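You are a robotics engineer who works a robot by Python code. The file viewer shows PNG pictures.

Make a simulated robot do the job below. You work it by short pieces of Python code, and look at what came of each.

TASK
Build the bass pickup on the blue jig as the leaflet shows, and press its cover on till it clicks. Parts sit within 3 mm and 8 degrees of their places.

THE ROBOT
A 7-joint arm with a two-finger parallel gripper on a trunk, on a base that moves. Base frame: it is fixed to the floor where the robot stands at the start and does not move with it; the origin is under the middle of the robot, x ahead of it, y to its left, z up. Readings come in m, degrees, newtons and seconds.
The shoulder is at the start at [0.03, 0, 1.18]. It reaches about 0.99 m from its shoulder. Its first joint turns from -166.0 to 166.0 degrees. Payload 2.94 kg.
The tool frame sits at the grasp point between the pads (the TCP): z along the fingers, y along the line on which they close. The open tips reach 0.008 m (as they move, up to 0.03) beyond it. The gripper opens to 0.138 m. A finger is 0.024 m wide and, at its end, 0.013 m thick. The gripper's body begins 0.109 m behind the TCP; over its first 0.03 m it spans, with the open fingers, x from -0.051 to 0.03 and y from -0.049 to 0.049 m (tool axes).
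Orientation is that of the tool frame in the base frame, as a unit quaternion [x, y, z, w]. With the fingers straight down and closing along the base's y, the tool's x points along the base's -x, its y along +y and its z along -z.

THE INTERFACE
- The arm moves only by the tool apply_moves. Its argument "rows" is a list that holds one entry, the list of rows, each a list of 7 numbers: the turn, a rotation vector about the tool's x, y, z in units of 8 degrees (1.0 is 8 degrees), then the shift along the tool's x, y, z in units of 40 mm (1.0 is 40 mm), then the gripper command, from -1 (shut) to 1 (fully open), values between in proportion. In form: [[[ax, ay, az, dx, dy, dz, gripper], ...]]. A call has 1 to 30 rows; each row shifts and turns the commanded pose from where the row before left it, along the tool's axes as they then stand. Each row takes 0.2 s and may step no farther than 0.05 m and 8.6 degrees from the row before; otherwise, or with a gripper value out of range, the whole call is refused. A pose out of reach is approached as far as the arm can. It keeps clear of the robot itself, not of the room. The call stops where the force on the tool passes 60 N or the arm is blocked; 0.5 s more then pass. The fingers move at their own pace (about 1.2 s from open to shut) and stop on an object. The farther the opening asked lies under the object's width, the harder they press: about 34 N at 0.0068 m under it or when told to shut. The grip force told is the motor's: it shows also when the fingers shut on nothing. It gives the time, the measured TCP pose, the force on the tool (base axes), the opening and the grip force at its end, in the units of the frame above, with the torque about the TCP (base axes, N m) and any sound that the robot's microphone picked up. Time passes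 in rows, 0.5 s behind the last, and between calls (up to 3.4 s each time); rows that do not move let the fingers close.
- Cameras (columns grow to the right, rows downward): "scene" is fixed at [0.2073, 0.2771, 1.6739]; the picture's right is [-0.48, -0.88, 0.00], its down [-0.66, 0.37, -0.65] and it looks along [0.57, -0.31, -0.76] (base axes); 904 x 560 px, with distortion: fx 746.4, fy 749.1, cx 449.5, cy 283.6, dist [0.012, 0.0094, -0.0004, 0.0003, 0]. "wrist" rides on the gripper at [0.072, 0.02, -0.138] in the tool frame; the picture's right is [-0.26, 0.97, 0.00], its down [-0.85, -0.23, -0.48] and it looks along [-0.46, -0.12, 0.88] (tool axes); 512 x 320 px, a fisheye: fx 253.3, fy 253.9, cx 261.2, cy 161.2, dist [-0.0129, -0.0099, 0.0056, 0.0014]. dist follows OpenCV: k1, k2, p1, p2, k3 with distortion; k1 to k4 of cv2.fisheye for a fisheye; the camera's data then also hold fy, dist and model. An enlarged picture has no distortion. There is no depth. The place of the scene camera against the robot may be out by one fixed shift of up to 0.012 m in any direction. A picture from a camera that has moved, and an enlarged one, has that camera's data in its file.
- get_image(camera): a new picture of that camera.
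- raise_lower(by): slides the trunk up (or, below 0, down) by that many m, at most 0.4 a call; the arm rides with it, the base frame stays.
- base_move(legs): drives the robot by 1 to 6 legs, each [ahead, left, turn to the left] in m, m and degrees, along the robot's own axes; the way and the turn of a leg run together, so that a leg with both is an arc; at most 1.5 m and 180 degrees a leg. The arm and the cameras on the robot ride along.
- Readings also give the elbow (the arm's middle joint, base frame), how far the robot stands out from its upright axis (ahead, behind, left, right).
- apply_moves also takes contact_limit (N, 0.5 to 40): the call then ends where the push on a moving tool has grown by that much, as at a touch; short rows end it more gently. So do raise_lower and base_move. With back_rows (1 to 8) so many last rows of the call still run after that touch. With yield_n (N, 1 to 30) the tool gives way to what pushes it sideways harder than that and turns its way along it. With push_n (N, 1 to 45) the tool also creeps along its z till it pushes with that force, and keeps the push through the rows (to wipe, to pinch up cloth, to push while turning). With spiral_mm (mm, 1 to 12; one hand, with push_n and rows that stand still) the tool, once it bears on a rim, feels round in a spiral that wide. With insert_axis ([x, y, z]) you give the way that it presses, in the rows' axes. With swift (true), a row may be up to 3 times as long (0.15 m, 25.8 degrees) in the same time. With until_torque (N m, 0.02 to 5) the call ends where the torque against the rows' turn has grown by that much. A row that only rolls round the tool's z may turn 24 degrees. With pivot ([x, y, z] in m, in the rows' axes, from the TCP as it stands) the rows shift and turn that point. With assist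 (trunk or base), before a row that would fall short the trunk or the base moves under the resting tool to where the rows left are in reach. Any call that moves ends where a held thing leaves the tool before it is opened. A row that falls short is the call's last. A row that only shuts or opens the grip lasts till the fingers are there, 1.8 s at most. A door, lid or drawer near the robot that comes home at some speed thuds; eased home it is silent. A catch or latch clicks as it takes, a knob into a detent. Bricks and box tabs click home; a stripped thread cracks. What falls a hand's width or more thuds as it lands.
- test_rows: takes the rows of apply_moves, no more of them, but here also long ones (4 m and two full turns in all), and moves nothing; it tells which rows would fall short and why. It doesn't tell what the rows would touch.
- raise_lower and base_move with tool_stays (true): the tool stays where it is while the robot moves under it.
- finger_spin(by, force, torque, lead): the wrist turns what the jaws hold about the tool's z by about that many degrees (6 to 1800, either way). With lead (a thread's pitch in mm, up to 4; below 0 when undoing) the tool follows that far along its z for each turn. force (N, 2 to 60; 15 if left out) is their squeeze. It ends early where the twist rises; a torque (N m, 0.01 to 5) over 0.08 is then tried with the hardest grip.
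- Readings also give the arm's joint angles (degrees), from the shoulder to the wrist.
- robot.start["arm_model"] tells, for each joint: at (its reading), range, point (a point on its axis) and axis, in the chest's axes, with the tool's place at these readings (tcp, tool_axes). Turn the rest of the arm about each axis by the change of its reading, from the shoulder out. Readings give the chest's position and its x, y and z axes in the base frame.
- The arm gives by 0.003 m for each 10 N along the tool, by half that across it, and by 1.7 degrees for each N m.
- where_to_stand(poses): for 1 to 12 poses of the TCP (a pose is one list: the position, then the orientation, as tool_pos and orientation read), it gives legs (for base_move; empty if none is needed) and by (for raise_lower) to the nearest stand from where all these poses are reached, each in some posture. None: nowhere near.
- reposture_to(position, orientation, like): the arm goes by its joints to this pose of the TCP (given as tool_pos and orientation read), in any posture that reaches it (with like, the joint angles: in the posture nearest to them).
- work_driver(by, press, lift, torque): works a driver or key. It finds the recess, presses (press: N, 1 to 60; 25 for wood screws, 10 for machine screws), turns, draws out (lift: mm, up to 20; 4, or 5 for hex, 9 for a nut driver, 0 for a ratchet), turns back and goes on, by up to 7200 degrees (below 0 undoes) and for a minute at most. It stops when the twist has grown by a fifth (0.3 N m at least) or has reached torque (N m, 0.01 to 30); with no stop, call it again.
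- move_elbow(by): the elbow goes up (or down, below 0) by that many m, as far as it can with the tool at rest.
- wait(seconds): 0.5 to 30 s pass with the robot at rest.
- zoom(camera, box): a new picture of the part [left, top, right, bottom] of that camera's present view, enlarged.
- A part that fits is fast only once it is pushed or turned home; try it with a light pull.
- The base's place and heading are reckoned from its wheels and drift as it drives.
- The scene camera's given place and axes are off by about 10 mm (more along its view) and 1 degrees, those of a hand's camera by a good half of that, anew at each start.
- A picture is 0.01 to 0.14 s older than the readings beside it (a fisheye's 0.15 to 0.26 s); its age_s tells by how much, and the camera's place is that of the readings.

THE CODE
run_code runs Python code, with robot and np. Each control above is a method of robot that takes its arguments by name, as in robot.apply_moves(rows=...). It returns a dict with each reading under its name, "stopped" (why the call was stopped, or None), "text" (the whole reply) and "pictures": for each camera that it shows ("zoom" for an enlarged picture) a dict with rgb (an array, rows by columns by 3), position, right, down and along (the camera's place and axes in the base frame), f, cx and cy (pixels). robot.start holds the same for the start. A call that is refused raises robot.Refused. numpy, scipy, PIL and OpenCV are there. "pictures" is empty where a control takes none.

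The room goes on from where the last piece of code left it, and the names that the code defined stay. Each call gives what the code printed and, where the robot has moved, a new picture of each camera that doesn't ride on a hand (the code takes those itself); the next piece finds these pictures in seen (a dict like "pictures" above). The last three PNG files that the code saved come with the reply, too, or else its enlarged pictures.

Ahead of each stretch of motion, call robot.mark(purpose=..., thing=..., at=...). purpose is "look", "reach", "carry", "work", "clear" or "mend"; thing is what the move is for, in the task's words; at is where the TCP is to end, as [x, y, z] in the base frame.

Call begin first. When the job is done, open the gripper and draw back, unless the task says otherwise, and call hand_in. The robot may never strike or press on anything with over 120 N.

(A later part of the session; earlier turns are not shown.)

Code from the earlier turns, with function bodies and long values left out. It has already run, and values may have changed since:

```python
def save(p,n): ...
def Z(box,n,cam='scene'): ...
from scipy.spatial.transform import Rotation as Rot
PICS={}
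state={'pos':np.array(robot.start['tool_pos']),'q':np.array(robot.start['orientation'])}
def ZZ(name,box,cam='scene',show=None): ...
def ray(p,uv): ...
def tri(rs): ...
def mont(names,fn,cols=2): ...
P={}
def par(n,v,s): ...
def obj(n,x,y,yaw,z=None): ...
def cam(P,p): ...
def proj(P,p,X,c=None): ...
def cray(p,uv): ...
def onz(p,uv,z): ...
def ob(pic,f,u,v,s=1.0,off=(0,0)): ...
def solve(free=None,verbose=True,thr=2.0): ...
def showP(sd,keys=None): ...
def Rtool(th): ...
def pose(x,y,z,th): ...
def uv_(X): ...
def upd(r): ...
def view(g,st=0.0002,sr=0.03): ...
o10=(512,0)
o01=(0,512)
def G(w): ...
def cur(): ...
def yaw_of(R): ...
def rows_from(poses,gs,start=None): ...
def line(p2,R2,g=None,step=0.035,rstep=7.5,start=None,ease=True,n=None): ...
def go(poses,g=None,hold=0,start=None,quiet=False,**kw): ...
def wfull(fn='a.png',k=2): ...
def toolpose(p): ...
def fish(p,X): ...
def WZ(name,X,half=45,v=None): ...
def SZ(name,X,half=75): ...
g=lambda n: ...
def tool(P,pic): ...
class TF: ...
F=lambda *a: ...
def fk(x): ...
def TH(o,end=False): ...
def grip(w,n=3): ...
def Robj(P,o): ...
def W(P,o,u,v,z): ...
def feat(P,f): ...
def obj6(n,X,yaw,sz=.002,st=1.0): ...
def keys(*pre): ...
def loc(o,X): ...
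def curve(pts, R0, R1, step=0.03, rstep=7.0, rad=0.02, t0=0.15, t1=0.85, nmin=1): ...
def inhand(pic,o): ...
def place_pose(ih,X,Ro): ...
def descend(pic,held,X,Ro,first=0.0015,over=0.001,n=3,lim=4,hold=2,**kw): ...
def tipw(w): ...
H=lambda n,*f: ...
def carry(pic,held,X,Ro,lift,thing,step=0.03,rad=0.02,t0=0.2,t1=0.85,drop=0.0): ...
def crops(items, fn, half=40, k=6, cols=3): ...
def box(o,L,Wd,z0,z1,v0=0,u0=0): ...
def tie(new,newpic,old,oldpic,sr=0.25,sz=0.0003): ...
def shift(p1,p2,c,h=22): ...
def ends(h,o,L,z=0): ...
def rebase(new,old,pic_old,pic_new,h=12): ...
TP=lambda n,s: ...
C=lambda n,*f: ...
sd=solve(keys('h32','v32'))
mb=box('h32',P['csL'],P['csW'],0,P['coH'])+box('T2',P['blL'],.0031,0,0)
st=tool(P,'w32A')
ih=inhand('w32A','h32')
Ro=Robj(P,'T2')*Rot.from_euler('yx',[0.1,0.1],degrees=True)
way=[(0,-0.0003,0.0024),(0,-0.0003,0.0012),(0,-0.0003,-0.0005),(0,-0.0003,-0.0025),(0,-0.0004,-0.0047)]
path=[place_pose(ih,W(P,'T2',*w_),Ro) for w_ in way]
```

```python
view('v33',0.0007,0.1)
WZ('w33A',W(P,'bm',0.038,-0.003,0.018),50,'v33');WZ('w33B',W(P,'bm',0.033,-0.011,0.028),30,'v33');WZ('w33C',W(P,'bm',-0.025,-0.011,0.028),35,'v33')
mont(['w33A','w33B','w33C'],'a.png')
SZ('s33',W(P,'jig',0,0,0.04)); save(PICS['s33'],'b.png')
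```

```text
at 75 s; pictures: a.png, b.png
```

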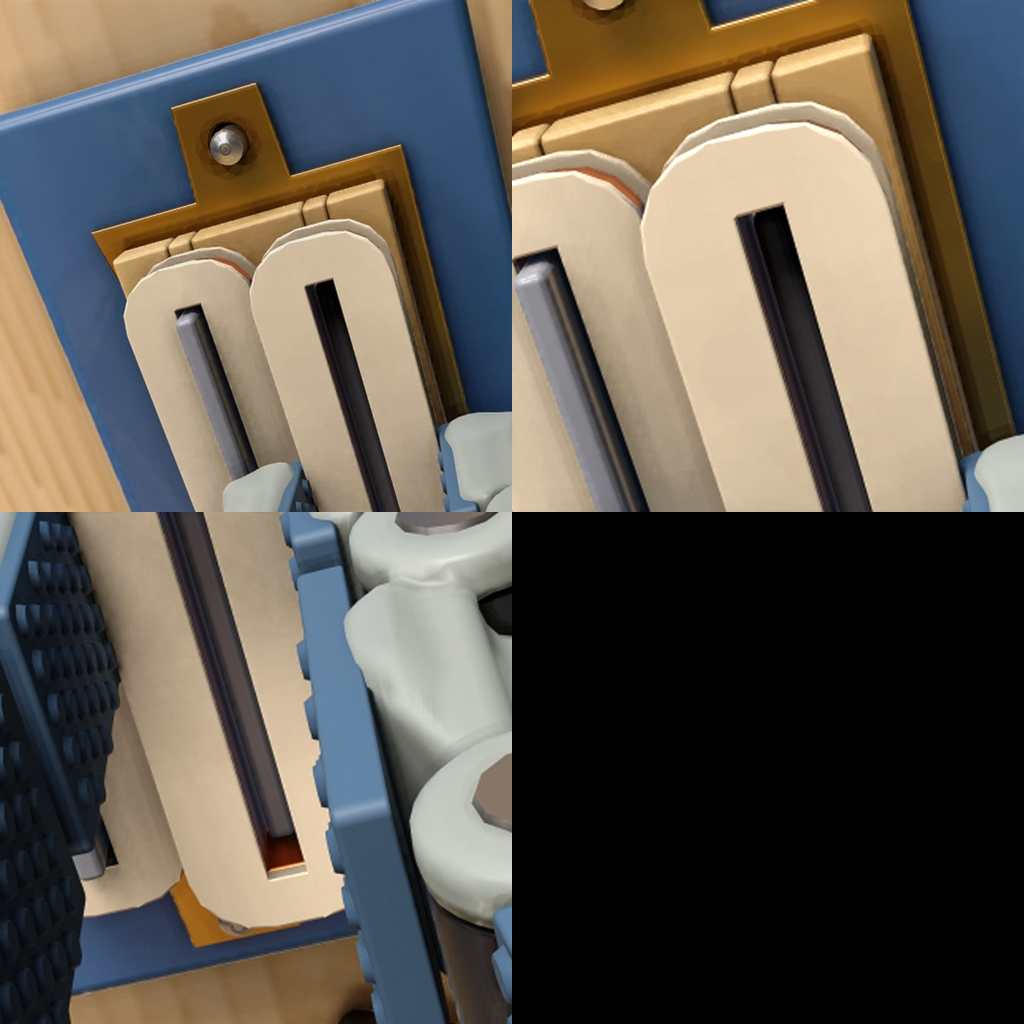

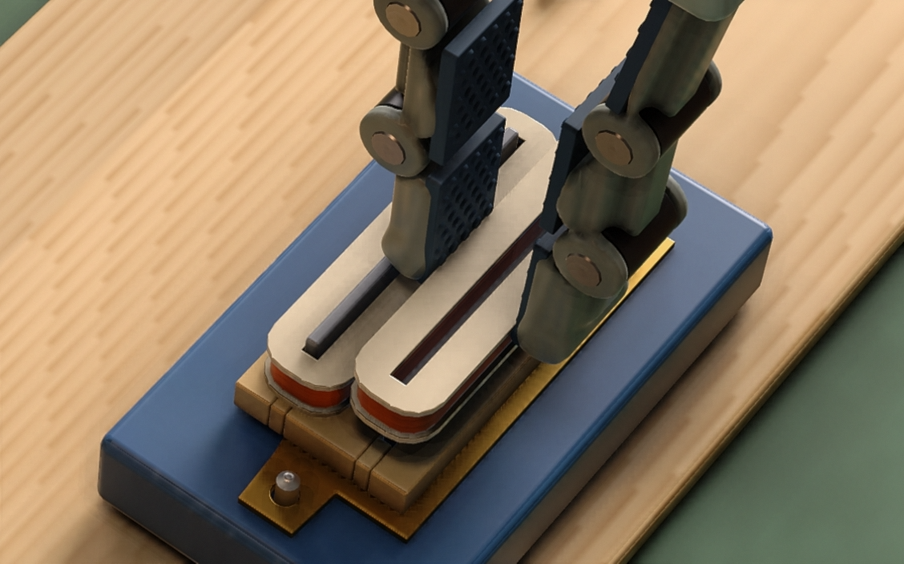

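```python
obj6('h33',W(P,'T2',0,0,-0.004),P['bm_a'])
for f,u,v in [(('tab',1,1),171,108),(('tab',1,-1),257,83),(('pl',1,1),91,233),(('pl',1,-1),401,145)]: ob('w33A',H('bm',*f),u,v,1.5)
ob('w33A',('pin',1),226,148,1.5);ob('w33A',TP('T1b',1),187,319,2);ob('w33A',C('K1',1,1),174,311,1.5);ob('w33A',C('K1',1,-1),201,303,1.5);ob('w33C',C('K1',-1,-1),120,868,2,o01)
ob('w33B',C('h33',1,1),733,216,2,o10);ob('w33B',C('h33',1,-1),784,203,2,o10);ob('w33C',C('h33',-1,1),269,881,2,o01);ob('w33C',C('h33',-1,-1),307,873,2,o01)
ob('s33',C('h33',-1,1),391,375);ob('s33',C('h33',-1,-1),406,385)
sd=solve(keys('h33','v33'),verbose=False);tie('h33','w33A','h32','w32A',0.5,0.0005);sd=solve(keys('h33','v33'),verbose=False); showP(sd,keys('h33','v33'))
ends('h33','bm',P['csL'])
st=tool(P,'w33A'); print(st[0],state['pos'])
```

```text
predicted [ 0.6391 -0.0935  0.9123] [-68.3297   0.1232   0.2079]
v33_tx=0.41(0.30)  v33_rx=-0.05(0.09)  v33_ty=0.21(0.29)  v33_ry=-0.03(0.09)  v33_tz=-0.91(0.39)  v33_rz=0.00(0.07)  h33_x=639.05(0.15)  h33_y=-93.39(0.17)  h33_z=43.32(0.28)  h33_a=-68.32(0.15)  h33_p=3.12(7.02)  h33_q=3.38(8.68)
[ 38.5883 -11.0739  19.3658]
[-36.8236 -10.9801  19.601 ]
[ 0.639  -0.0931  0.9478] [ 0.6399 -0.0932  0.948 ]
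at 75 s; pictures: none, as the robot has not moved
```

```python
robot.mark(purpose='clear',thing='second coil',at=[float(x) for x in state['pos']])
r=grip(0.026,2)
view('v34',0.0007,0.1)
WZ('w34A',W(P,'bm',0.038,-0.003,0.018),50,'v34');WZ('w34C',W(P,'bm',-0.025,-0.004,0.02),38,'v34')
mont(['w34A','w34C'],'a.png')
SZ('s34',W(P,'jig',0,0,0.04)); save(PICS['s34'],'b.png')
SZ('s34c',W(P,'cov',0,0,0.012)); save(PICS['s34c'],'c.png')
```

```text
t 75.4 None pos [0.6399, -0.0932, 0.948] [0.827, -0.562, 0.0, -0.002] F [-0.2, -0.07, -0.26] M [0.02, 0.0, -0.02] w 0.0258 0.0
at 75 s; pictures: scene, a.png, b.png, c.png
```

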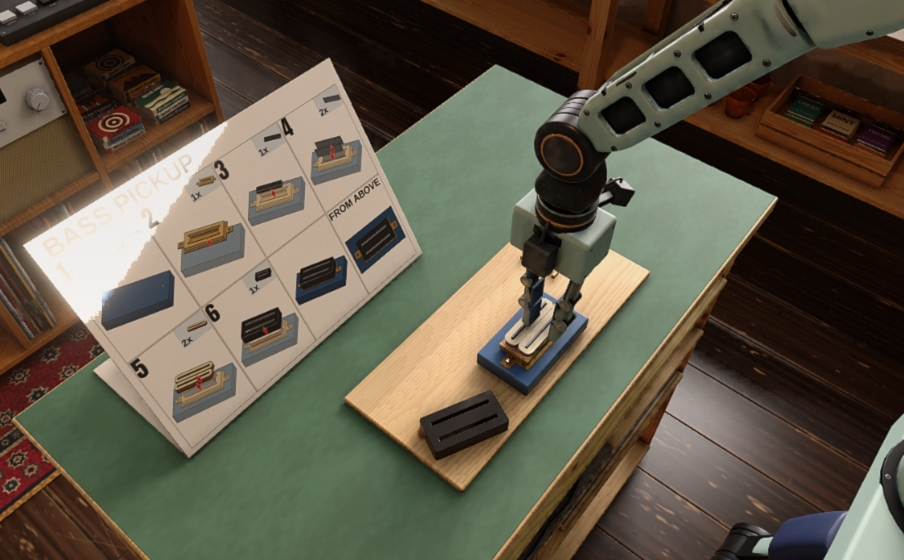

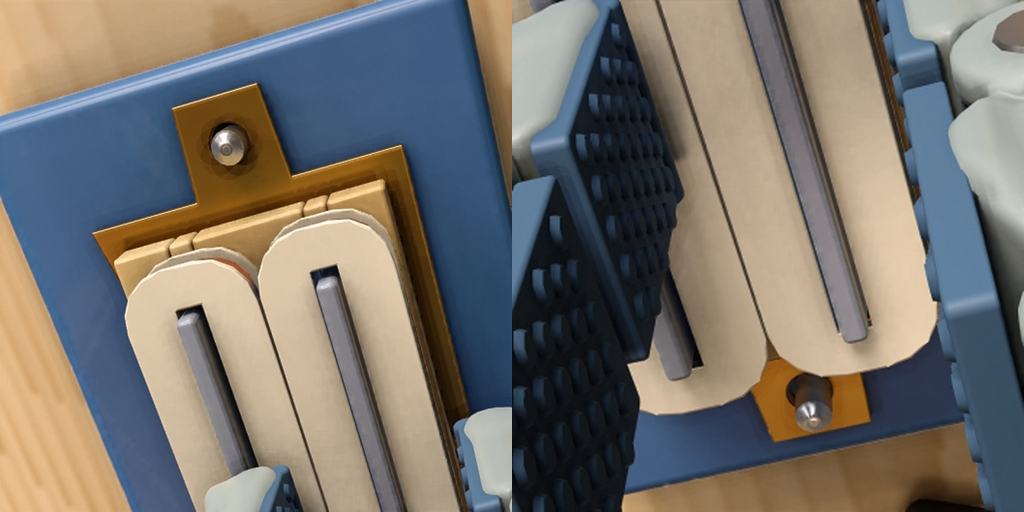

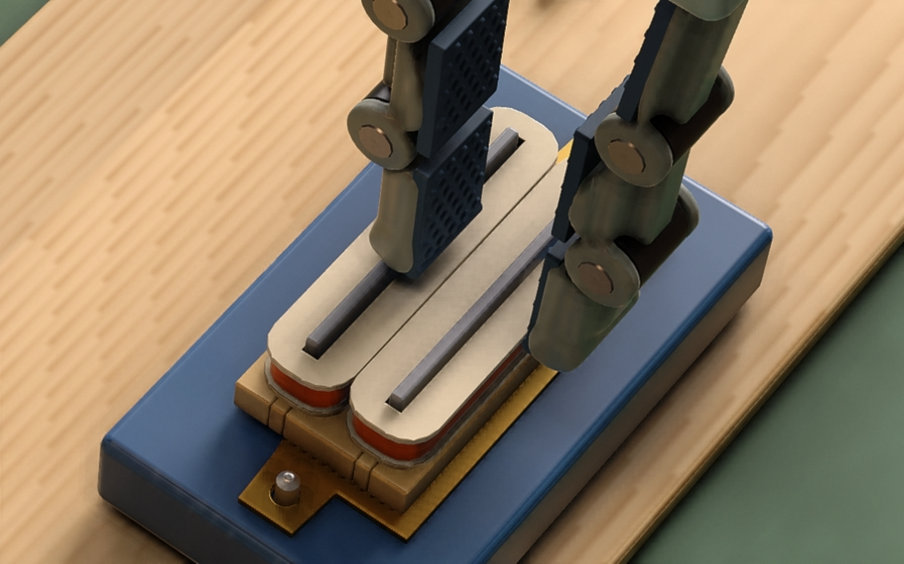

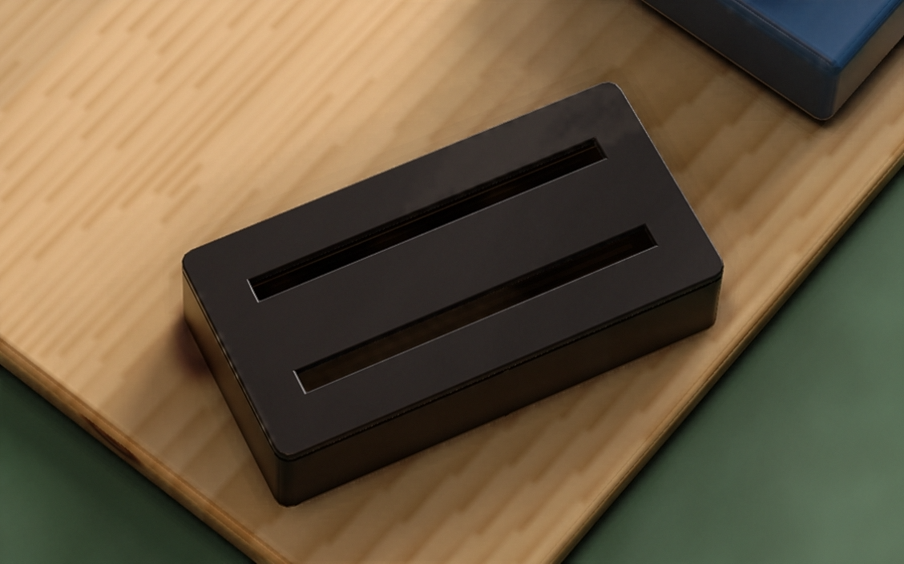

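```python
print([ (loc('cov',onz('s34c',uv,P['zb']+P['covH']))*1000).round(1) for uv in [(400,164),(668,168),(500,361),(230,358)]])
st=tool(P,'w33A')
tg=W(P,'cov',0,0,P['covH']+0.008+tipw(0.062)); R=Rtool(TH('cov'))
up=st[0]+[0,0,0.016]
path=curve([st[0],up,np.r_[tg[:2],up[2]-0.008],tg],st[1],R,step=0.03,rad=0.016,t0=0.1)
print(np.array([(p-st[0])*1000 for p,_ in path]).round(0).tolist())
robot.mark(purpose='reach',thing='cover',at=[float(x) for x in tg-[0,0,0.021]])
r=go(path,[G(0.026)]+[G(0.062)]*(len(path)-1),start=st,hold=3)
```

```text
[array([ 0.1, 24.3, 21.3]), array([48.2,  1. , 21.3]), array([ -1.3, -23.3,  21.3]), array([-48.3,  -0.8,  21.3])]
[[-1.0, 4.0, 14.0], [-9.0, 25.0, 15.0], [-19.0, 50.0, 13.0], [-29.0, 77.0, 12.0], [-39.0, 104.0, 10.0], [-48.0, 129.0, 9.0], [-53.0, 143.0, -5.0], [-53.0, 143.0, -21.0]]
t 77.7 stop: None pos [0.5855 0.0498 0.9291] err mm [-0.1274 -0.4861  1.9647] rot err [ 0.  -0.   0.2] F [0.5, 0.5, -0.2] M [-0.01, 0.01, -0.02] w 0.062 0.0
    ['mean force: [0.33, 0.05, -0.09]', "joints allow a turn about the tool's z of: [270.0, -170.0]"]
at 78 s; pictures: scene
```

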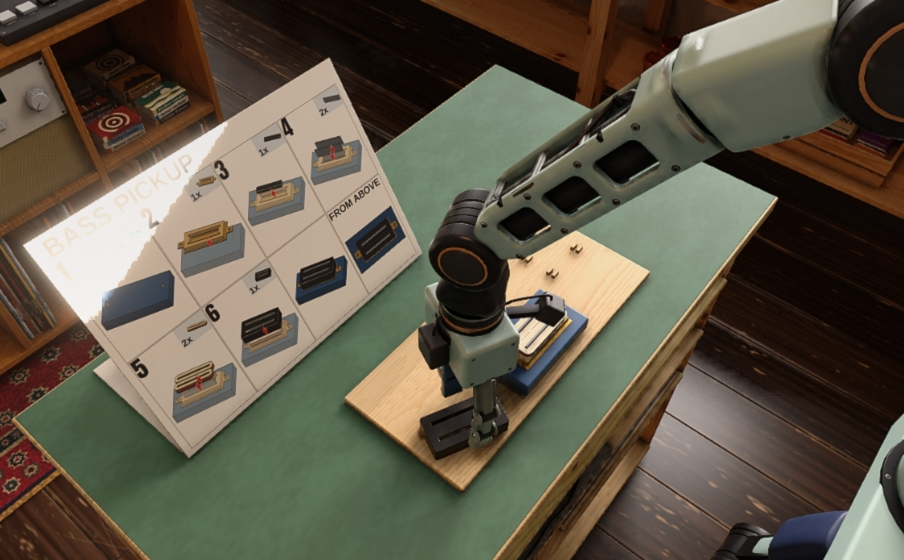

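```python
view('v35',0.0007,0.1)
WZ('w35A',W(P,'cov',0.025,0,0.02),58,'v35');WZ('w35B',W(P,'cov',-0.015,0.0,0.02),55,'v35')
mont(['w35A','w35B'],'a.png')
SZ('s35',W(P,'cov',0,0,0.025)); SZ('s35j',W(P,'jig',0,0,0.03)); mont(['s35','s35j'],'b.png',1)
```

```text
at 78 s; pictures: a.png, b.png
```

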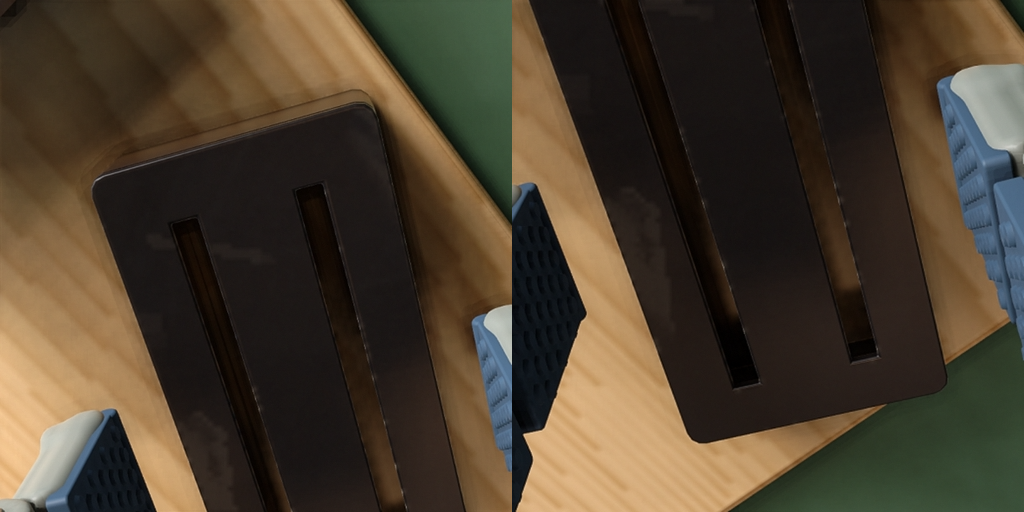

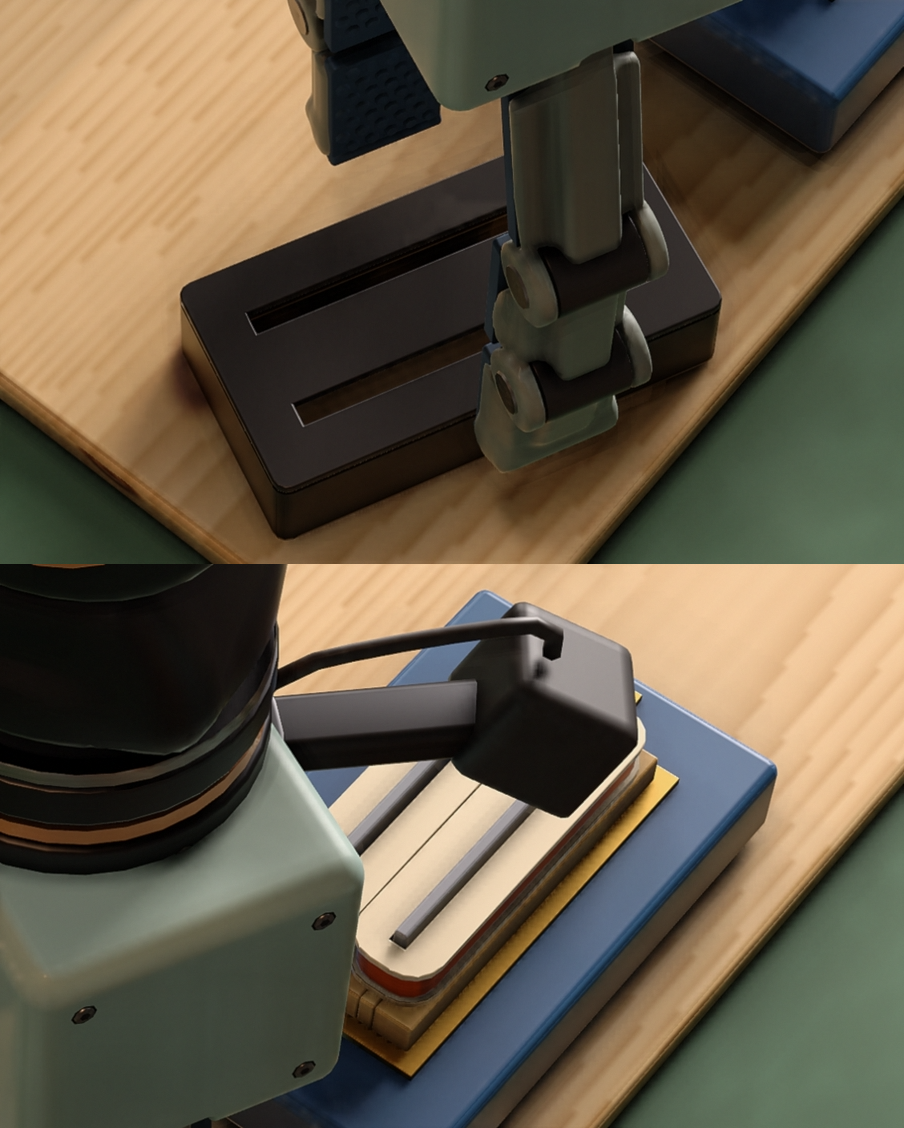

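```python
for f,u,v in [((1,1,1),169,223),((1,1,-1),198,215),((1,-1,-1),293,189),((1,-1,1),324,181)]: ob('w35A',('slot',)+f,u,v,1.5)
for f,u,v in [((-1,1,1),732,390),((-1,1,-1),761,384),((-1,-1,-1),850,364),((-1,-1,1),880,357)]: ob('w35B',('slot',)+f,u,v,1.5,o10)
par('tip62',tipw(0.062),0.001)
ob('s35',F('w35A',-1,-1,.062,'tip62'),332,165,2);ob('s35',F('w35A',1,-1,.062,'tip62'),441,122,2);ob('w35B',F('w35A',-1,-1,.062,'tip62'),587,314,2,o10);ob('w35B',F('w35A',1,1,.062,'tip62'),936,82,2,o10)
sd=solve(); showP(sd,keys('v35','cov')+['covH','slL','slW','slD','tip62'])
for sx,sy in[(1,1),(1,-1),(-1,1),(-1,-1)]: print(loc('cov',TF('w35A',sx,sy,.062,'tip62')(P))*1000)
st=tool(P,'w35A'); print(st[0],state['pos'])
R=Rtool(TH('cov')); tg=W(P,'cov',0,0,0.0075+tipw(0.048))
r=go(line(tg,R,start=st,n=3),start=st,hold=1,contact_limit=5)
```

```text
rms 0.9575718698226318
   w0B ('tab', -1, -1) [0.4 2. ]
   w0B ('tab', 1, -1) [0.7 3.2]
   w0B ('fr', 1, 1) [ 2.  -1.1]
   sC ('jigc', -1, -1) [-6. -0.]
   w1D ('bl2', -1, 0, 1) [-2.1  2.3]
   w1D ('bl1', -1, 0, 1) [-1.1  3.7]
   w2D ('bl1', -1, 0, 1) [-3.3 -0. ]
   w4A ('fr', 1, -1) [0.8 3.2]
   w9A ('@', 'h9', 'mag', 1, -1, 0) [-5.  -0.7]
   s17j ('@', 'bl', 'tab', -1, 1) [-0.8 -1.9]
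   w20A ('@', 'bl', 'eb', 1, -1) [4.2 0.7]
cov_x=585.53(0.39)  cov_y=50.36(0.41)  cov_a=-93.58(0.12)  v35_tx=0.70(0.39)  v35_rx=-0.02(0.09)  v35_ty=0.17(0.37)  v35_ry=-0.03(0.10)  v35_tz=-0.55(0.42)  v35_rz=-0.00(0.09)  covH=21.29(0.29)  slL=76.46(0.15)  slW=5.22(0.10)  slD=21.87(0.11)  tip62=28.79(0.69)
[ 12.5907 -32.031   31.901 ]
[12.4084 30.4433 32.0007]
[-11.4567 -32.1012  31.8935]
[-11.639   30.3732  31.9932]
[0.5846 0.0499 0.9296] [0.5855 0.0498 0.9291]
t 79.1 stop: None pos [0.5869 0.0514 0.9045] err mm [ 1.3671  1.0444 -1.7315] rot err [-0.08  0.08  0.18] F [-0.3, 0.8, -0.7] M [0.02, -0.04, 0.0] w 0.062 0.0
    ["joints allow a turn about the tool's z of: [270.0, -180.0]"]
at 79 s; pictures: scene
```

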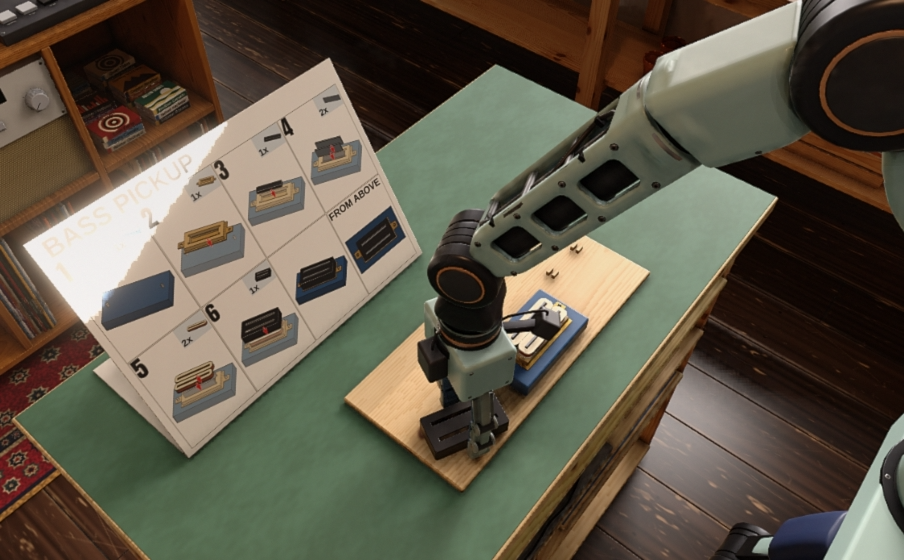

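```python
r=grip(0.040,3)
view('v36',0.0007,0.1)
WZ('w36A',W(P,'cov',0.025,0,0.02),62,'v36');WZ('w36B',W(P,'cov',-0.015,0.0,0.02),55,'v36')
mont(['w36A','w36B'],'a.png')
SZ('s36',W(P,'cov',0,0,0.025)); save(PICS['s36'],'b.png')
```

```text
t 80.3 None pos [0.5869, 0.0514, 0.9046] [-0.682, 0.731, 0.0, 0.0] F [0.06, -0.14, -0.05] M [0.01, 0.04, 0.04] w 0.0491 33.6
at 80 s; pictures: scene, a.png, b.png
```

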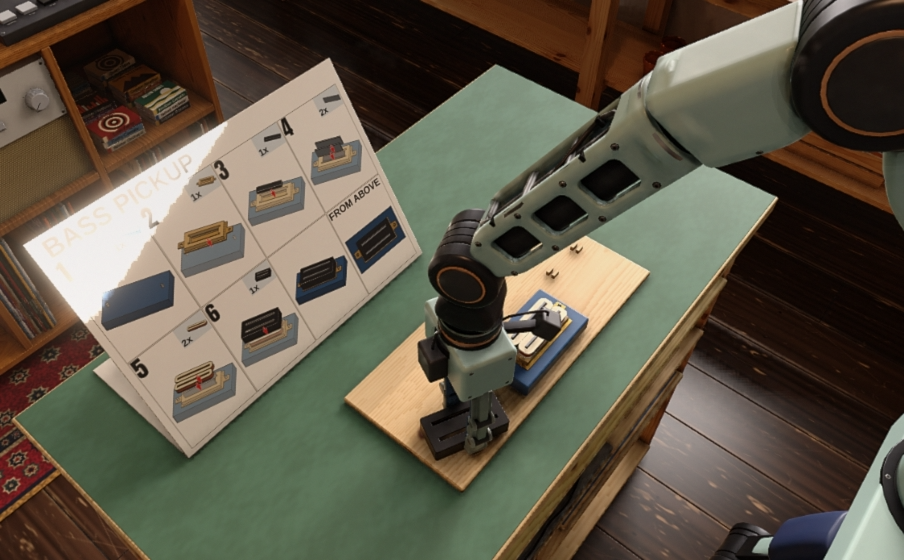

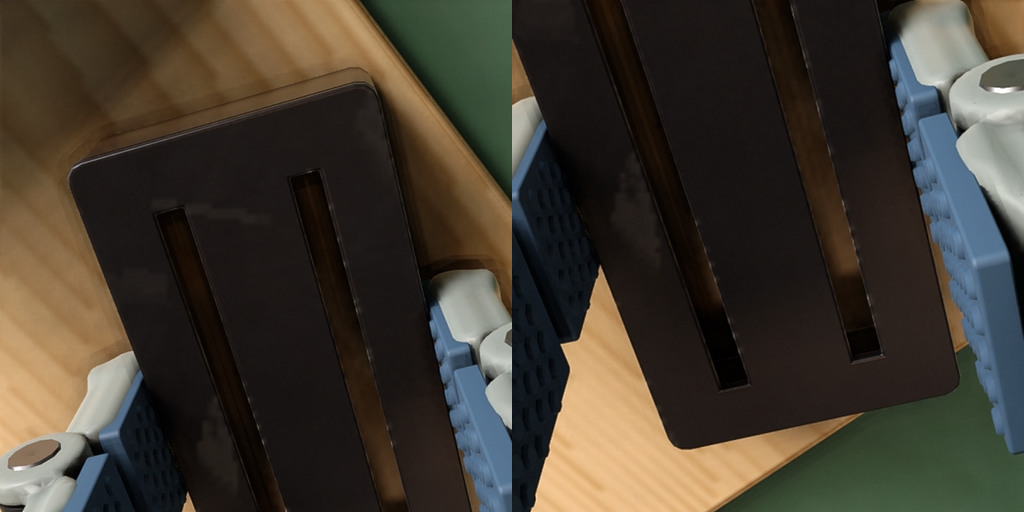

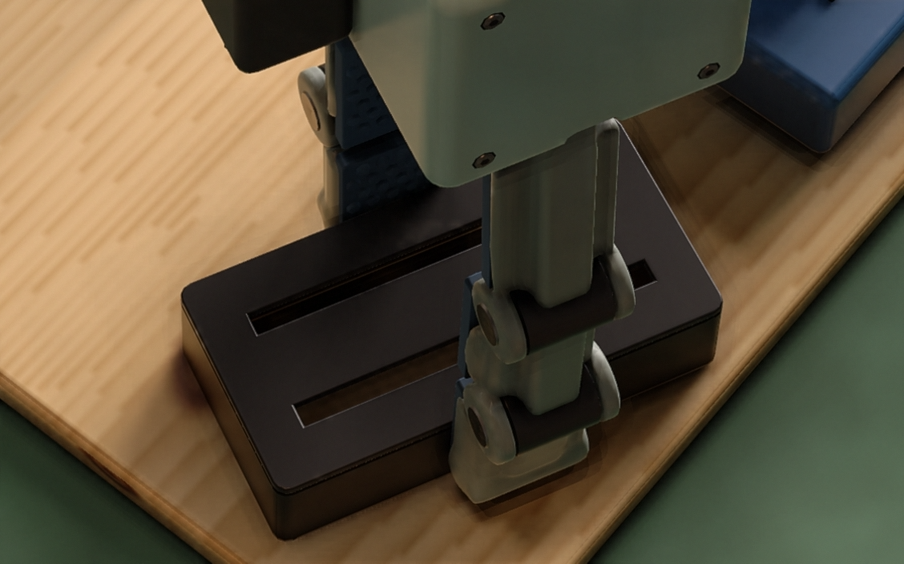

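```python
obj6('h36',W(P,'cov',0,0,0),P['cov_a'],0.0001,0.1)
S_=lambda n,*f:('@',n,'slot')+f
for f,u,v in [((1,1,1),152,214),((1,1,-1),185,205),((1,-1,-1),287,177),((1,-1,1),321,168)]: ob('w36A',S_('h36',*f),u,v,1.5)
for f,u,v in [((-1,1,1),720,392),((-1,1,-1),751,385),((-1,-1,-1),851,364),((-1,-1,1),885,357)]: ob('w36B',S_('h36',*f),u,v,1.5,o10)
for f,u,v in [((-1,1,1),247,313),((-1,1,-1),258,336),((-1,-1,-1),292,405),((-1,-1,1),304,428),((1,-1,1),657,279)]: ob('s36',S_('h36',*f),u,v)
sd=solve(keys('h36','v36'),verbose=False); showP(sd,keys('h36','v36'))
st=tool(P,'w36A'); print(st[0],state['pos']);ih=inhand('w36A','h36'); print(ih[0]*1000,ih[1].as_rotvec(degrees=True))
r=carry('w36A','h36',W(P,'bm',0,0,0.0255),Robj(P,'bm'),0.063,'cover',drop=0.024,rad=0.016,t0=0.25,t1=0.85)
```

```text
v36_tx=-0.59(0.31)  v36_rx=0.03(0.09)  v36_ty=0.80(0.28)  v36_ry=0.02(0.10)  v36_tz=0.18(0.37)  v36_rz=0.05(0.09)  h36_x=585.03(0.13)  h36_y=50.32(0.11)  h36_z=-0.01(0.10)  h36_a=-93.62(0.12)  h36_p=-0.40(1.71)  h36_q=-0.14(1.73)
[0.5853 0.0507 0.9049] [0.5869 0.0514 0.9046]
[ 0.413   0.1611 36.029 ] [-179.9234    0.3689    0.0203]
[[0.0, 0.0, 14.0], [0.0, 0.0, 33.0], [1.0, -2.0, 56.0], [11.0, -23.0, 63.0], [22.0, -48.0, 63.0], [33.0, -73.0, 63.0], [44.0, -96.0, 63.0], [54.0, -117.0, 63.0], [62.0, -135.0, 61.0], [64.0, -139.0, 49.0]]
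t 83.0 stop: None pos [ 0.6496 -0.0887  0.953 ] err mm [ 0.6074 -0.8575 -1.2793] rot err [-0.36  0.18  0.06] F [-0.5, 0.4, 0.3] M [0.0, -0.01, 0.0] w 0.0491 33.1
    ['mean force: [-0.03, -0.24, -0.22]', "joints allow a turn about the tool's z of: [310.0, -130.0]"]
at 83 s; pictures: scene
```

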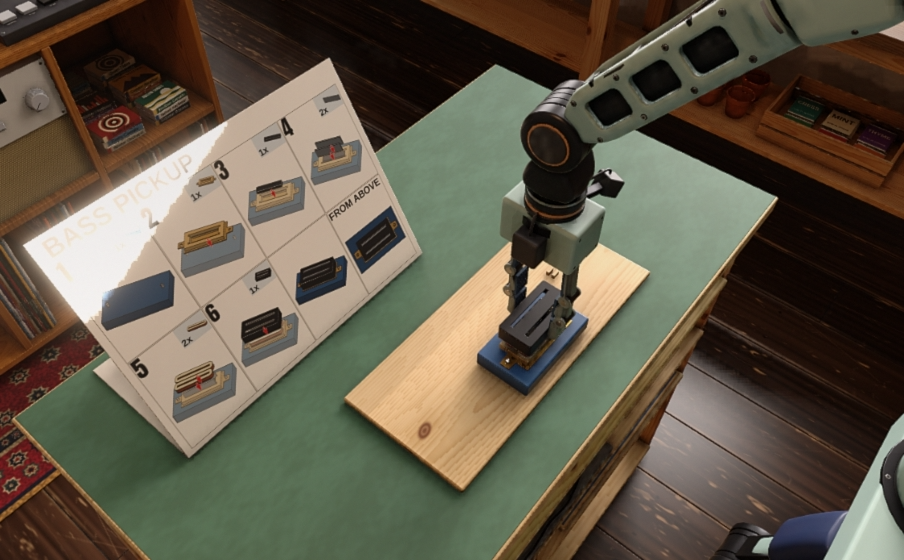

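```python
view('v37',0.0007,0.1)
WZ('w37A',W(P,'bm',0.04,0,0.025),60,'v37');WZ('w37B',W(P,'bm',-0.02,0,0.04),55,'v37')
mont(['w37A','w37B'],'a.png')
SZ('s37',W(P,'jig',0,0,0.045)); save(PICS['s37'],'b.png')
```

```text
at 83 s; pictures: a.png, b.png
```

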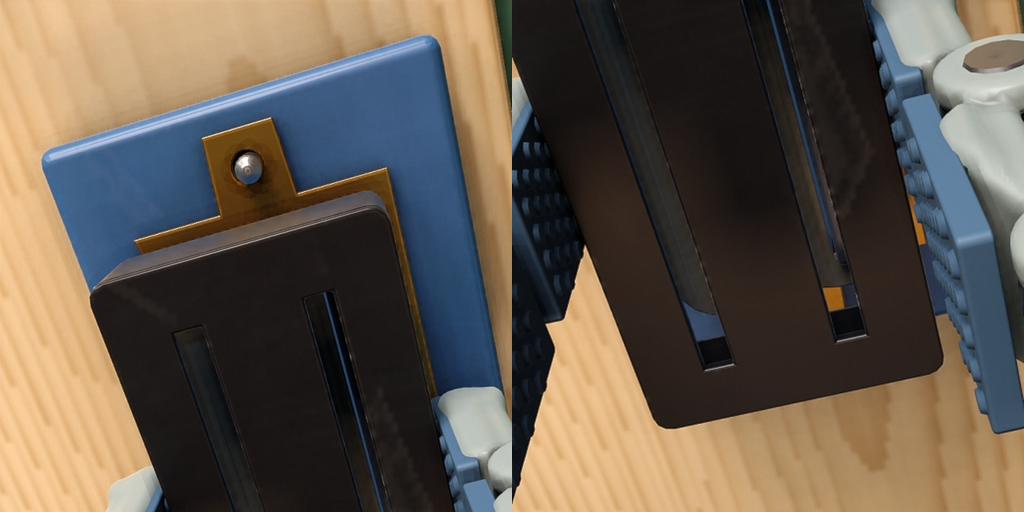

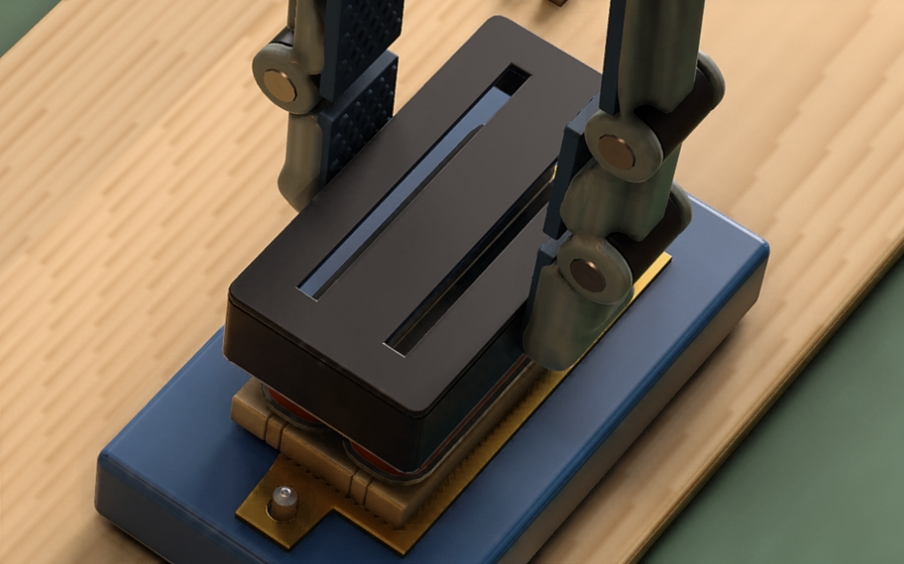

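```python
obj6('h37',W(P,'bm',0,0,0.0245),P['bm_a'])
for f,u,v in [(('tab',1,1),202,138),(('tab',1,-1),271,117),(('pl',1,1),134,241),(('pl',1,-1),386,168)]: ob('w37A',H('bm',*f),u,v,1.2)
ob('w37A',('pin',1),247,171,1.2)
for f,u,v in [((1,1,1),172,334),((1,1,-1),204,325),((1,-1,-1),302,297),((1,-1,1),335,288)]: ob('w37A',S_('h37',*f),u,v,1.5)
for f,u,v in [((-1,1,1),704,372),((-1,1,-1),735,365),((-1,-1,-1),835,343),((-1,-1,1),869,336)]: ob('w37B',S_('h37',*f),u,v,1.5,o10)
for f,u,v in [((-1,1,1),296,288),((-1,1,-1),317,301),((-1,-1,-1),383,343),((-1,-1,1),405,357),((1,1,1),512,62),((1,1,-1),532,75)]: ob('s37',S_('h37',*f),u,v)
for f,u,v in [(('tab',-1,1),235,515),(('tab',-1,-1),287,548),(('pl',-1,-1),403,554),(('pl',1,-1),672,257)]: ob('s37',H('bm',*f),u,v)
sd=solve(keys('h37','v37'),verbose=False);tie('h37','w37A','h36','w36A',0.3,0.0004);sd=solve(); showP(sd,keys('h37','v37','bm'))
ends('h37','bm',0.093)
st=tool(P,'w37A'); print(st[0],state['pos']);ih=inhand('w37A','h37'); print(ih[0]*1000,ih[1].as_rotvec(degrees=True))
mb=box('h37',.0968,.049,0,P['covH'])+box('h37',P['slL'],P['slW'],P['covH'],P['covH'],.011)+box('h37',P['slL'],P['slW'],P['covH'],P['covH'],-.011)+box('bm',P['frL'],P['frW'],P['frH'],P['frH'])
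crops([('w37A',(150,280),mb),('w37A',(350,235),mb),('s37',(270,350),mb),('s37',(400,440),mb)],'a.png',half=80,k=4,cols=2)
```

```text
predicted [ 0.6504 -0.0888  0.9167] [-68.1868  -0.2914  -0.2569]
rms 0.9405248761491968
   w0B ('tab', -1, -1) [0.4 2. ]
   w0B ('tab', 1, -1) [0.7 3.3]
   w0B ('pl', -1, -1) [-0.9  1.8]
   w0B ('fr', 1, 1) [ 2.  -1.1]
   sC ('jigc', -1, -1) [-6.1 -0. ]
   w1D ('bl2', -1, 0, 1) [-2.1  2.3]
   w1D ('bl1', -1, 0, 1) [-1.1  3.7]
   w2D ('bl1', -1, 0, 1) [-3.3 -0. ]
   w4A ('fr', 1, -1) [0.8 3.2]
   w9A ('@', 'h9', 'mag', 1, -1, 0) [-5.  -0.8]
   w20A ('@', 'bl', 'eb', 1, -1) [4.2 0.7]
bm_x=648.99(0.32)  bm_y=-88.36(0.34)  bm_z=23.83(0.09)  bm_a=-68.24(0.09)  bm_p=0.00(0.17)  bm_q=-0.00(0.17)  v37_tx=-0.13(0.32)  v37_rx=0.03(0.09)  v37_ty=0.96(0.33)  v37_ry=0.02(0.09)  v37_tz=-0.03(0.44)  v37_rz=0.02(0.08)  h37_x=650.44(0.35)  h37_y=-88.92(0.37)  h37_z=47.81(0.26)  h37_a=-68.31(0.13)  h37_p=-8.17(3.25)  h37_q=-3.91(4.75)
[47.5553  1.0838 24.352 ]
[-45.4415   1.1961  23.5923]
[ 0.6506 -0.0882  0.9528] [ 0.6496 -0.0887  0.953 ]
[ 0.448   0.1816 36.0737] [-179.8902    0.173     0.3174]
at 83 s; pictures: a.png
```

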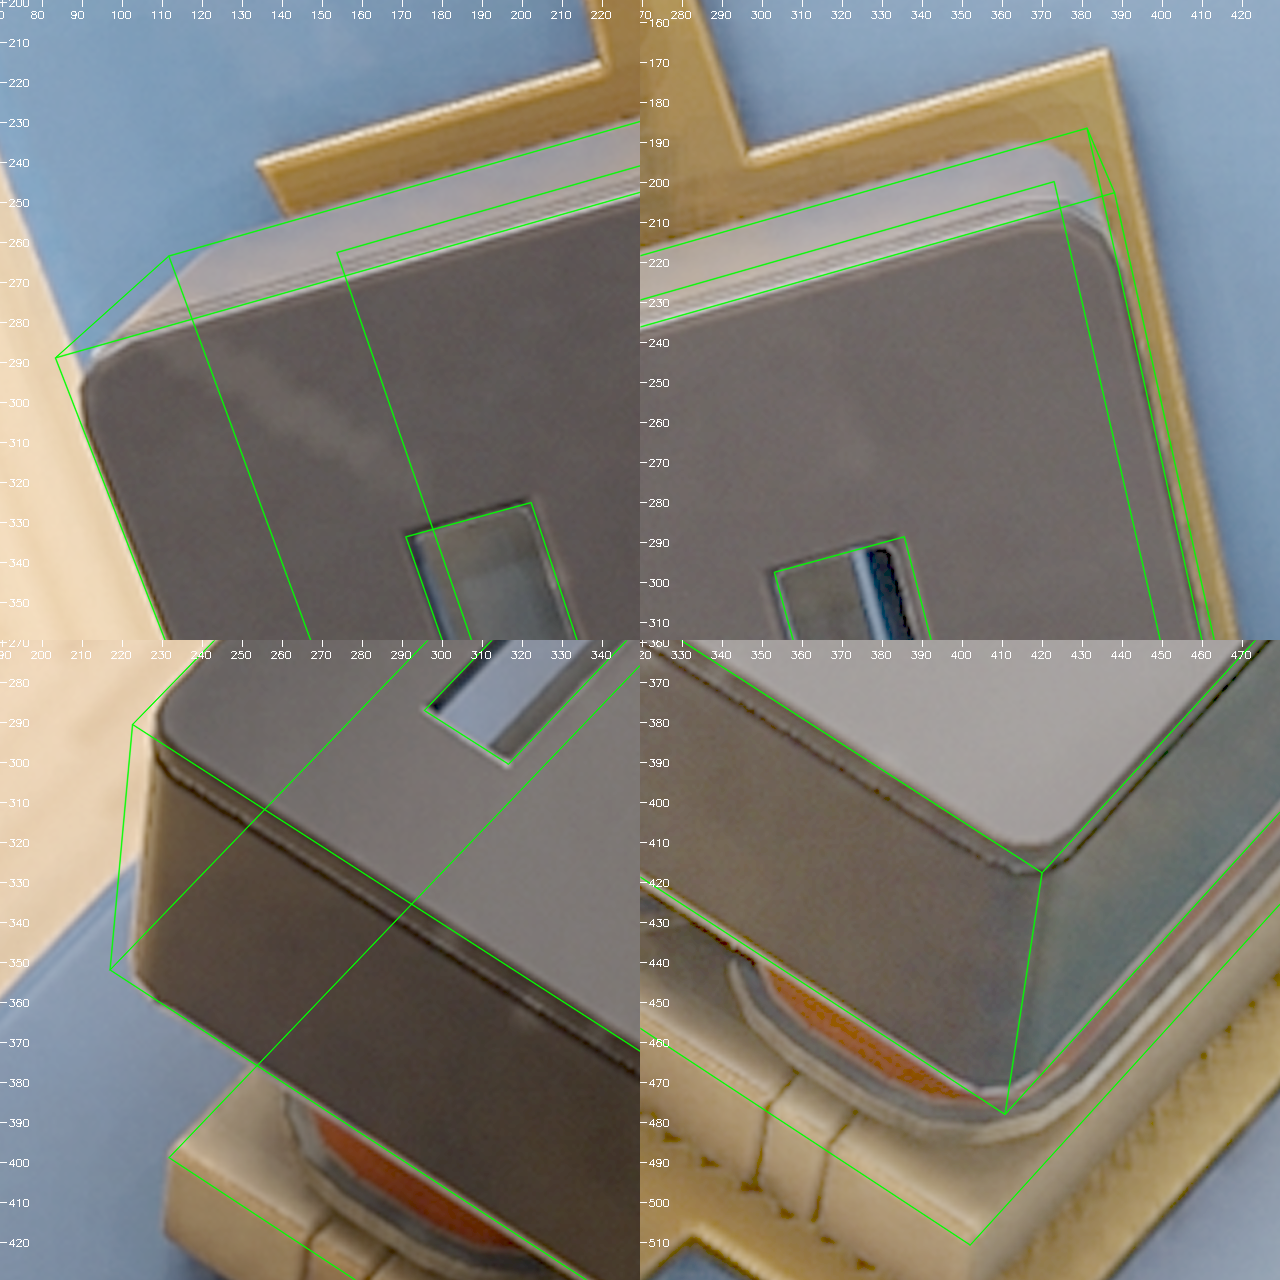

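```python
r=descend('w37A','h37',W(P,'bm',0,-0.0001,0.0115),Robj(P,'bm'),first=0.001,over=0.0,lim=3,hold=3)
```

```text
move mm [ -1.5659   0.1961 -12.4671] [ 0.5177 -0.0347  0.0701]
t 84.6 stop: None pos [ 0.6486 -0.0894  0.9409] err mm [-0.4111 -1.3951  0.5549] rot err [ 0.52  0.2  -0.05] F [-0.4, 0.4, 0.0] M [0.02, 0.0, -0.02] w 0.0491 33.5
    ['mean force: [0.13, -0.14, -0.21]', "joints allow a turn about the tool's z of: [310.0, -130.0]"]
at 85 s; pictures: scene
```

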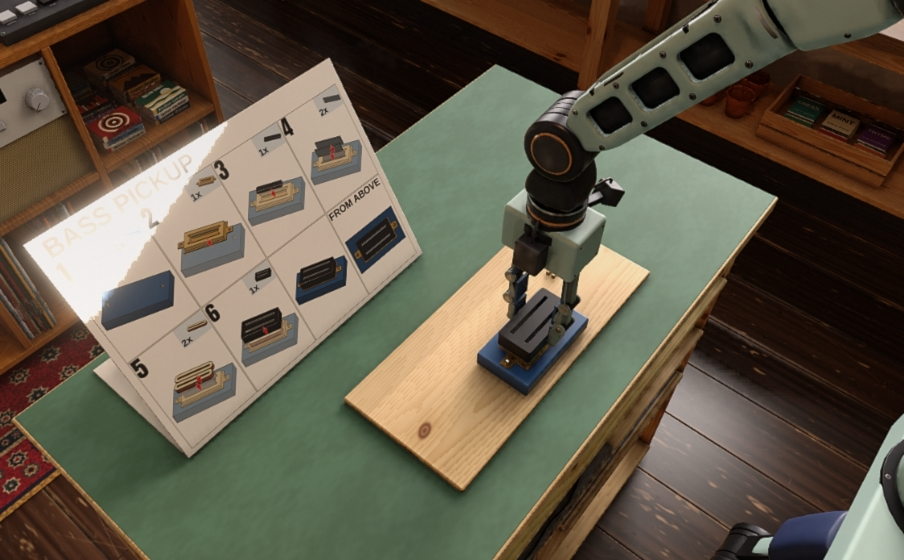

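```python
view('v38',0.0007,0.1)
WZ('w38A',W(P,'bm',0.04,0,0.018),60,'v38');WZ('w38B',W(P,'bm',-0.02,0,0.028),55,'v38')
mont(['w38A','w38B'],'a.png')
SZ('s38',W(P,'jig',0,0,0.045)); save(PICS['s38'],'b.png')
```

```text
at 85 s; pictures: a.png, b.png
```

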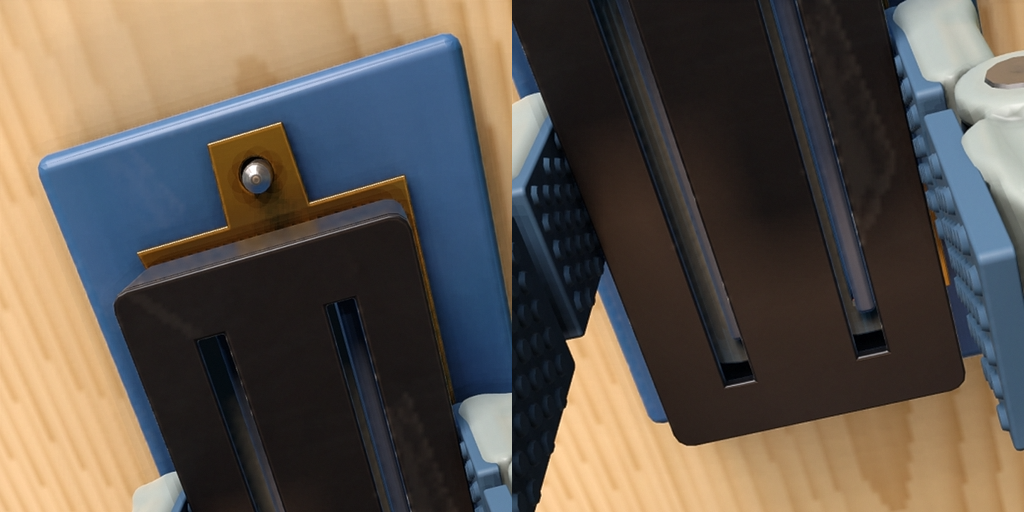

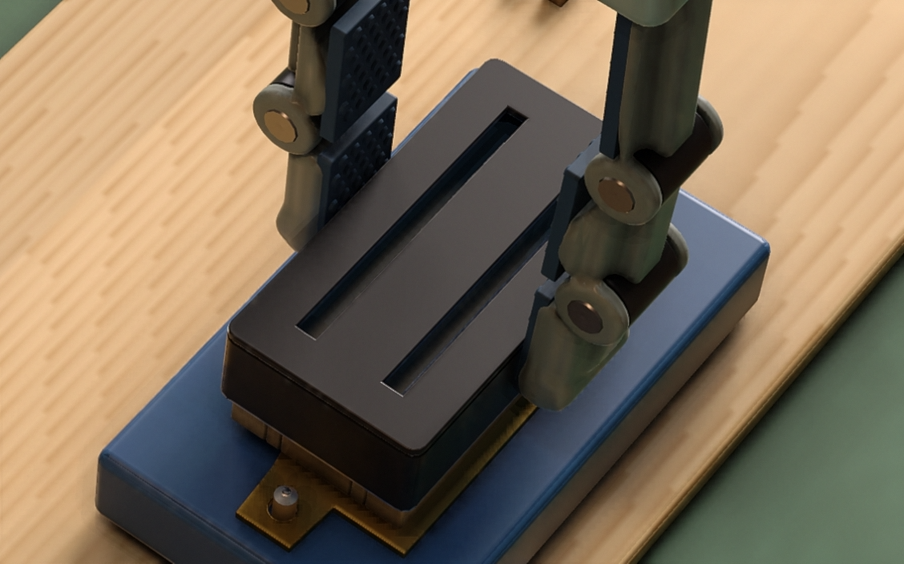

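```python
obj6('h38',W(P,'bm',0,0,0.0115),P['bm_a'])
for f,u,v in [(('tab',1,1),207,144),(('tab',1,-1),281,122),(('pl',1,1),137,253),(('pl',1,-1),404,176)]: ob('w38A',H('bm',*f),u,v,1.2)
ob('w38A',('pin',1),256,179,1.2)
for f,u,v in [((1,1,1),193,340),((1,1,-1),225,332),((1,-1,-1),323,304),((1,-1,1),356,295)]: ob('w38A',S_('h38',*f),u,v,1.5)
for f,u,v in [((-1,1,1),725,389),((-1,1,-1),757,382),((-1,-1,-1),857,360),((-1,-1,1),890,353)]: ob('w38B',S_('h38',*f),u,v,1.5,o10)
for f,u,v in [((-1,1,1),295,326),((-1,1,-1),316,340),((-1,-1,-1),381,382),((-1,-1,1),403,396),((1,1,1),509,105),((1,1,-1),529,118)]: ob('s38',S_('h38',*f),u,v)
sd=solve(keys('h38','v38'),verbose=False);tie('h38','w38A','h37','w37A',0.3,0.0004);sd=solve(keys('h38','v38'),verbose=False); showP(sd,keys('h38','v38'))
ends('h38','bm',0.093)
st=tool(P,'w38A'); print(st[0],state['pos']);ih=inhand('w38A','h38'); print(ih[0]*1000,ih[1].as_rotvec(degrees=True))
print(shift('s37','s38',(403,548),12),shift('s37','s38',(245,515),14))
```

```text
predicted [ 0.649  -0.0882  0.9047] [-68.3516   0.4644   0.0869]
v38_tx=1.22(0.34)  v38_rx=-0.02(0.09)  v38_ty=0.52(0.27)  v38_ry=-0.10(0.11)  v38_tz=-1.76(0.47)  v38_rz=0.02(0.08)  h38_x=649.00(0.15)  h38_y=-88.20(0.15)  h38_z=35.86(0.21)  h38_a=-68.28(0.10)  h38_p=7.85(3.10)  h38_q=2.09(4.73)
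[46.3564  0.0268 11.6664]
[-46.6407   0.1038  12.3959]
[ 0.6491 -0.0881  0.9407] [ 0.6486 -0.0894  0.9409]
[ 0.4937  0.1739 35.8786] [-179.8559    0.2812    0.3474]
(array([ 0.5641, -0.475 ], dtype=float32), 0.9651617330494093) (array([ 0.4486, -0.4711], dtype=float32), 0.9491098889314641)
at 85 s; pictures: none, as the robot has not moved
```

```python
robot.mark(purpose='work',thing='cover',at=[float(x) for x in st[0]-[0,0,0.0107]])
r=go(line(st[0]-[0,0,0.0125],st[1],start=st,n=5),start=st,hold=2,contact_limit=6); print(r['text'])
SZ('s39',W(P,'jig',0,0,0.045)); save(PICS['s39'],'b.png')
view('v39',0.0007,0.1)
WZ('w39A',W(P,'bm',0.04,0,0.014),60,'v39');WZ('w39B',W(P,'bm',-0.02,0,0.024),55,'v39')
mont(['w39A','w39B'],'a.png')
```

```text
t 85.8 stop: stopped in row 3: the force on the tool changed by as much as was asked; the commanded pose now lies on the row's line, as far along as the tool got pos [ 0.6498 -0.0865  0.939 ] err mm [ 0.6531  1.5642 10.8166] rot err [-0.17 -0.02 -0.09] F [0.2, -0.4, -0.2] M [0.02, 0.04, 0.02] w 0.0491 33.6
    ["joints allow a turn about the tool's z of: [310.0, -130.0]", "stopped in row 3: the force on the tool changed by as much as was asked; the commanded pose now lies on the row's line, as far along as the tool got"]
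time_s: 85.8
tool_pos: [0.6498, -0.0865, 0.939]
orientation: [0.826, -0.563, -0.004, -0.002]
force: [0.2, -0.4, -0.2]
moment: [0.02, 0.04, 0.02]
gripper_width: 0.0491
gripper_force: 33.6
joint angles: [4.0, 31.8, 5.8, 111.1, -4.4, 37.4, -85.6]
elbow: [0.4346, -0.1913, 1.4668]
joints allow a turn about the tool's z of: [310.0, -130.0]
trunk travel left (down, up): [-0.4, 0.053]
robot x, y, heading: [0.2, -0.2699, 21.3]
stands out: [0.535, 0.283, 0.283, 0.283]
chest position: [0.1982, -0.2717, 1.1784]
chest axes: [[0.9311, 0.3647, 0.0], [-0.3647, 0.9311, 0.0], [0.0, 0.0, 1.0]]
stopped in row 3: the force on the tool changed by as much as was asked; the commanded pose now lies on the row's line, as far along as the tool got
at 86 s; pictures: scene, b.png, a.png
```

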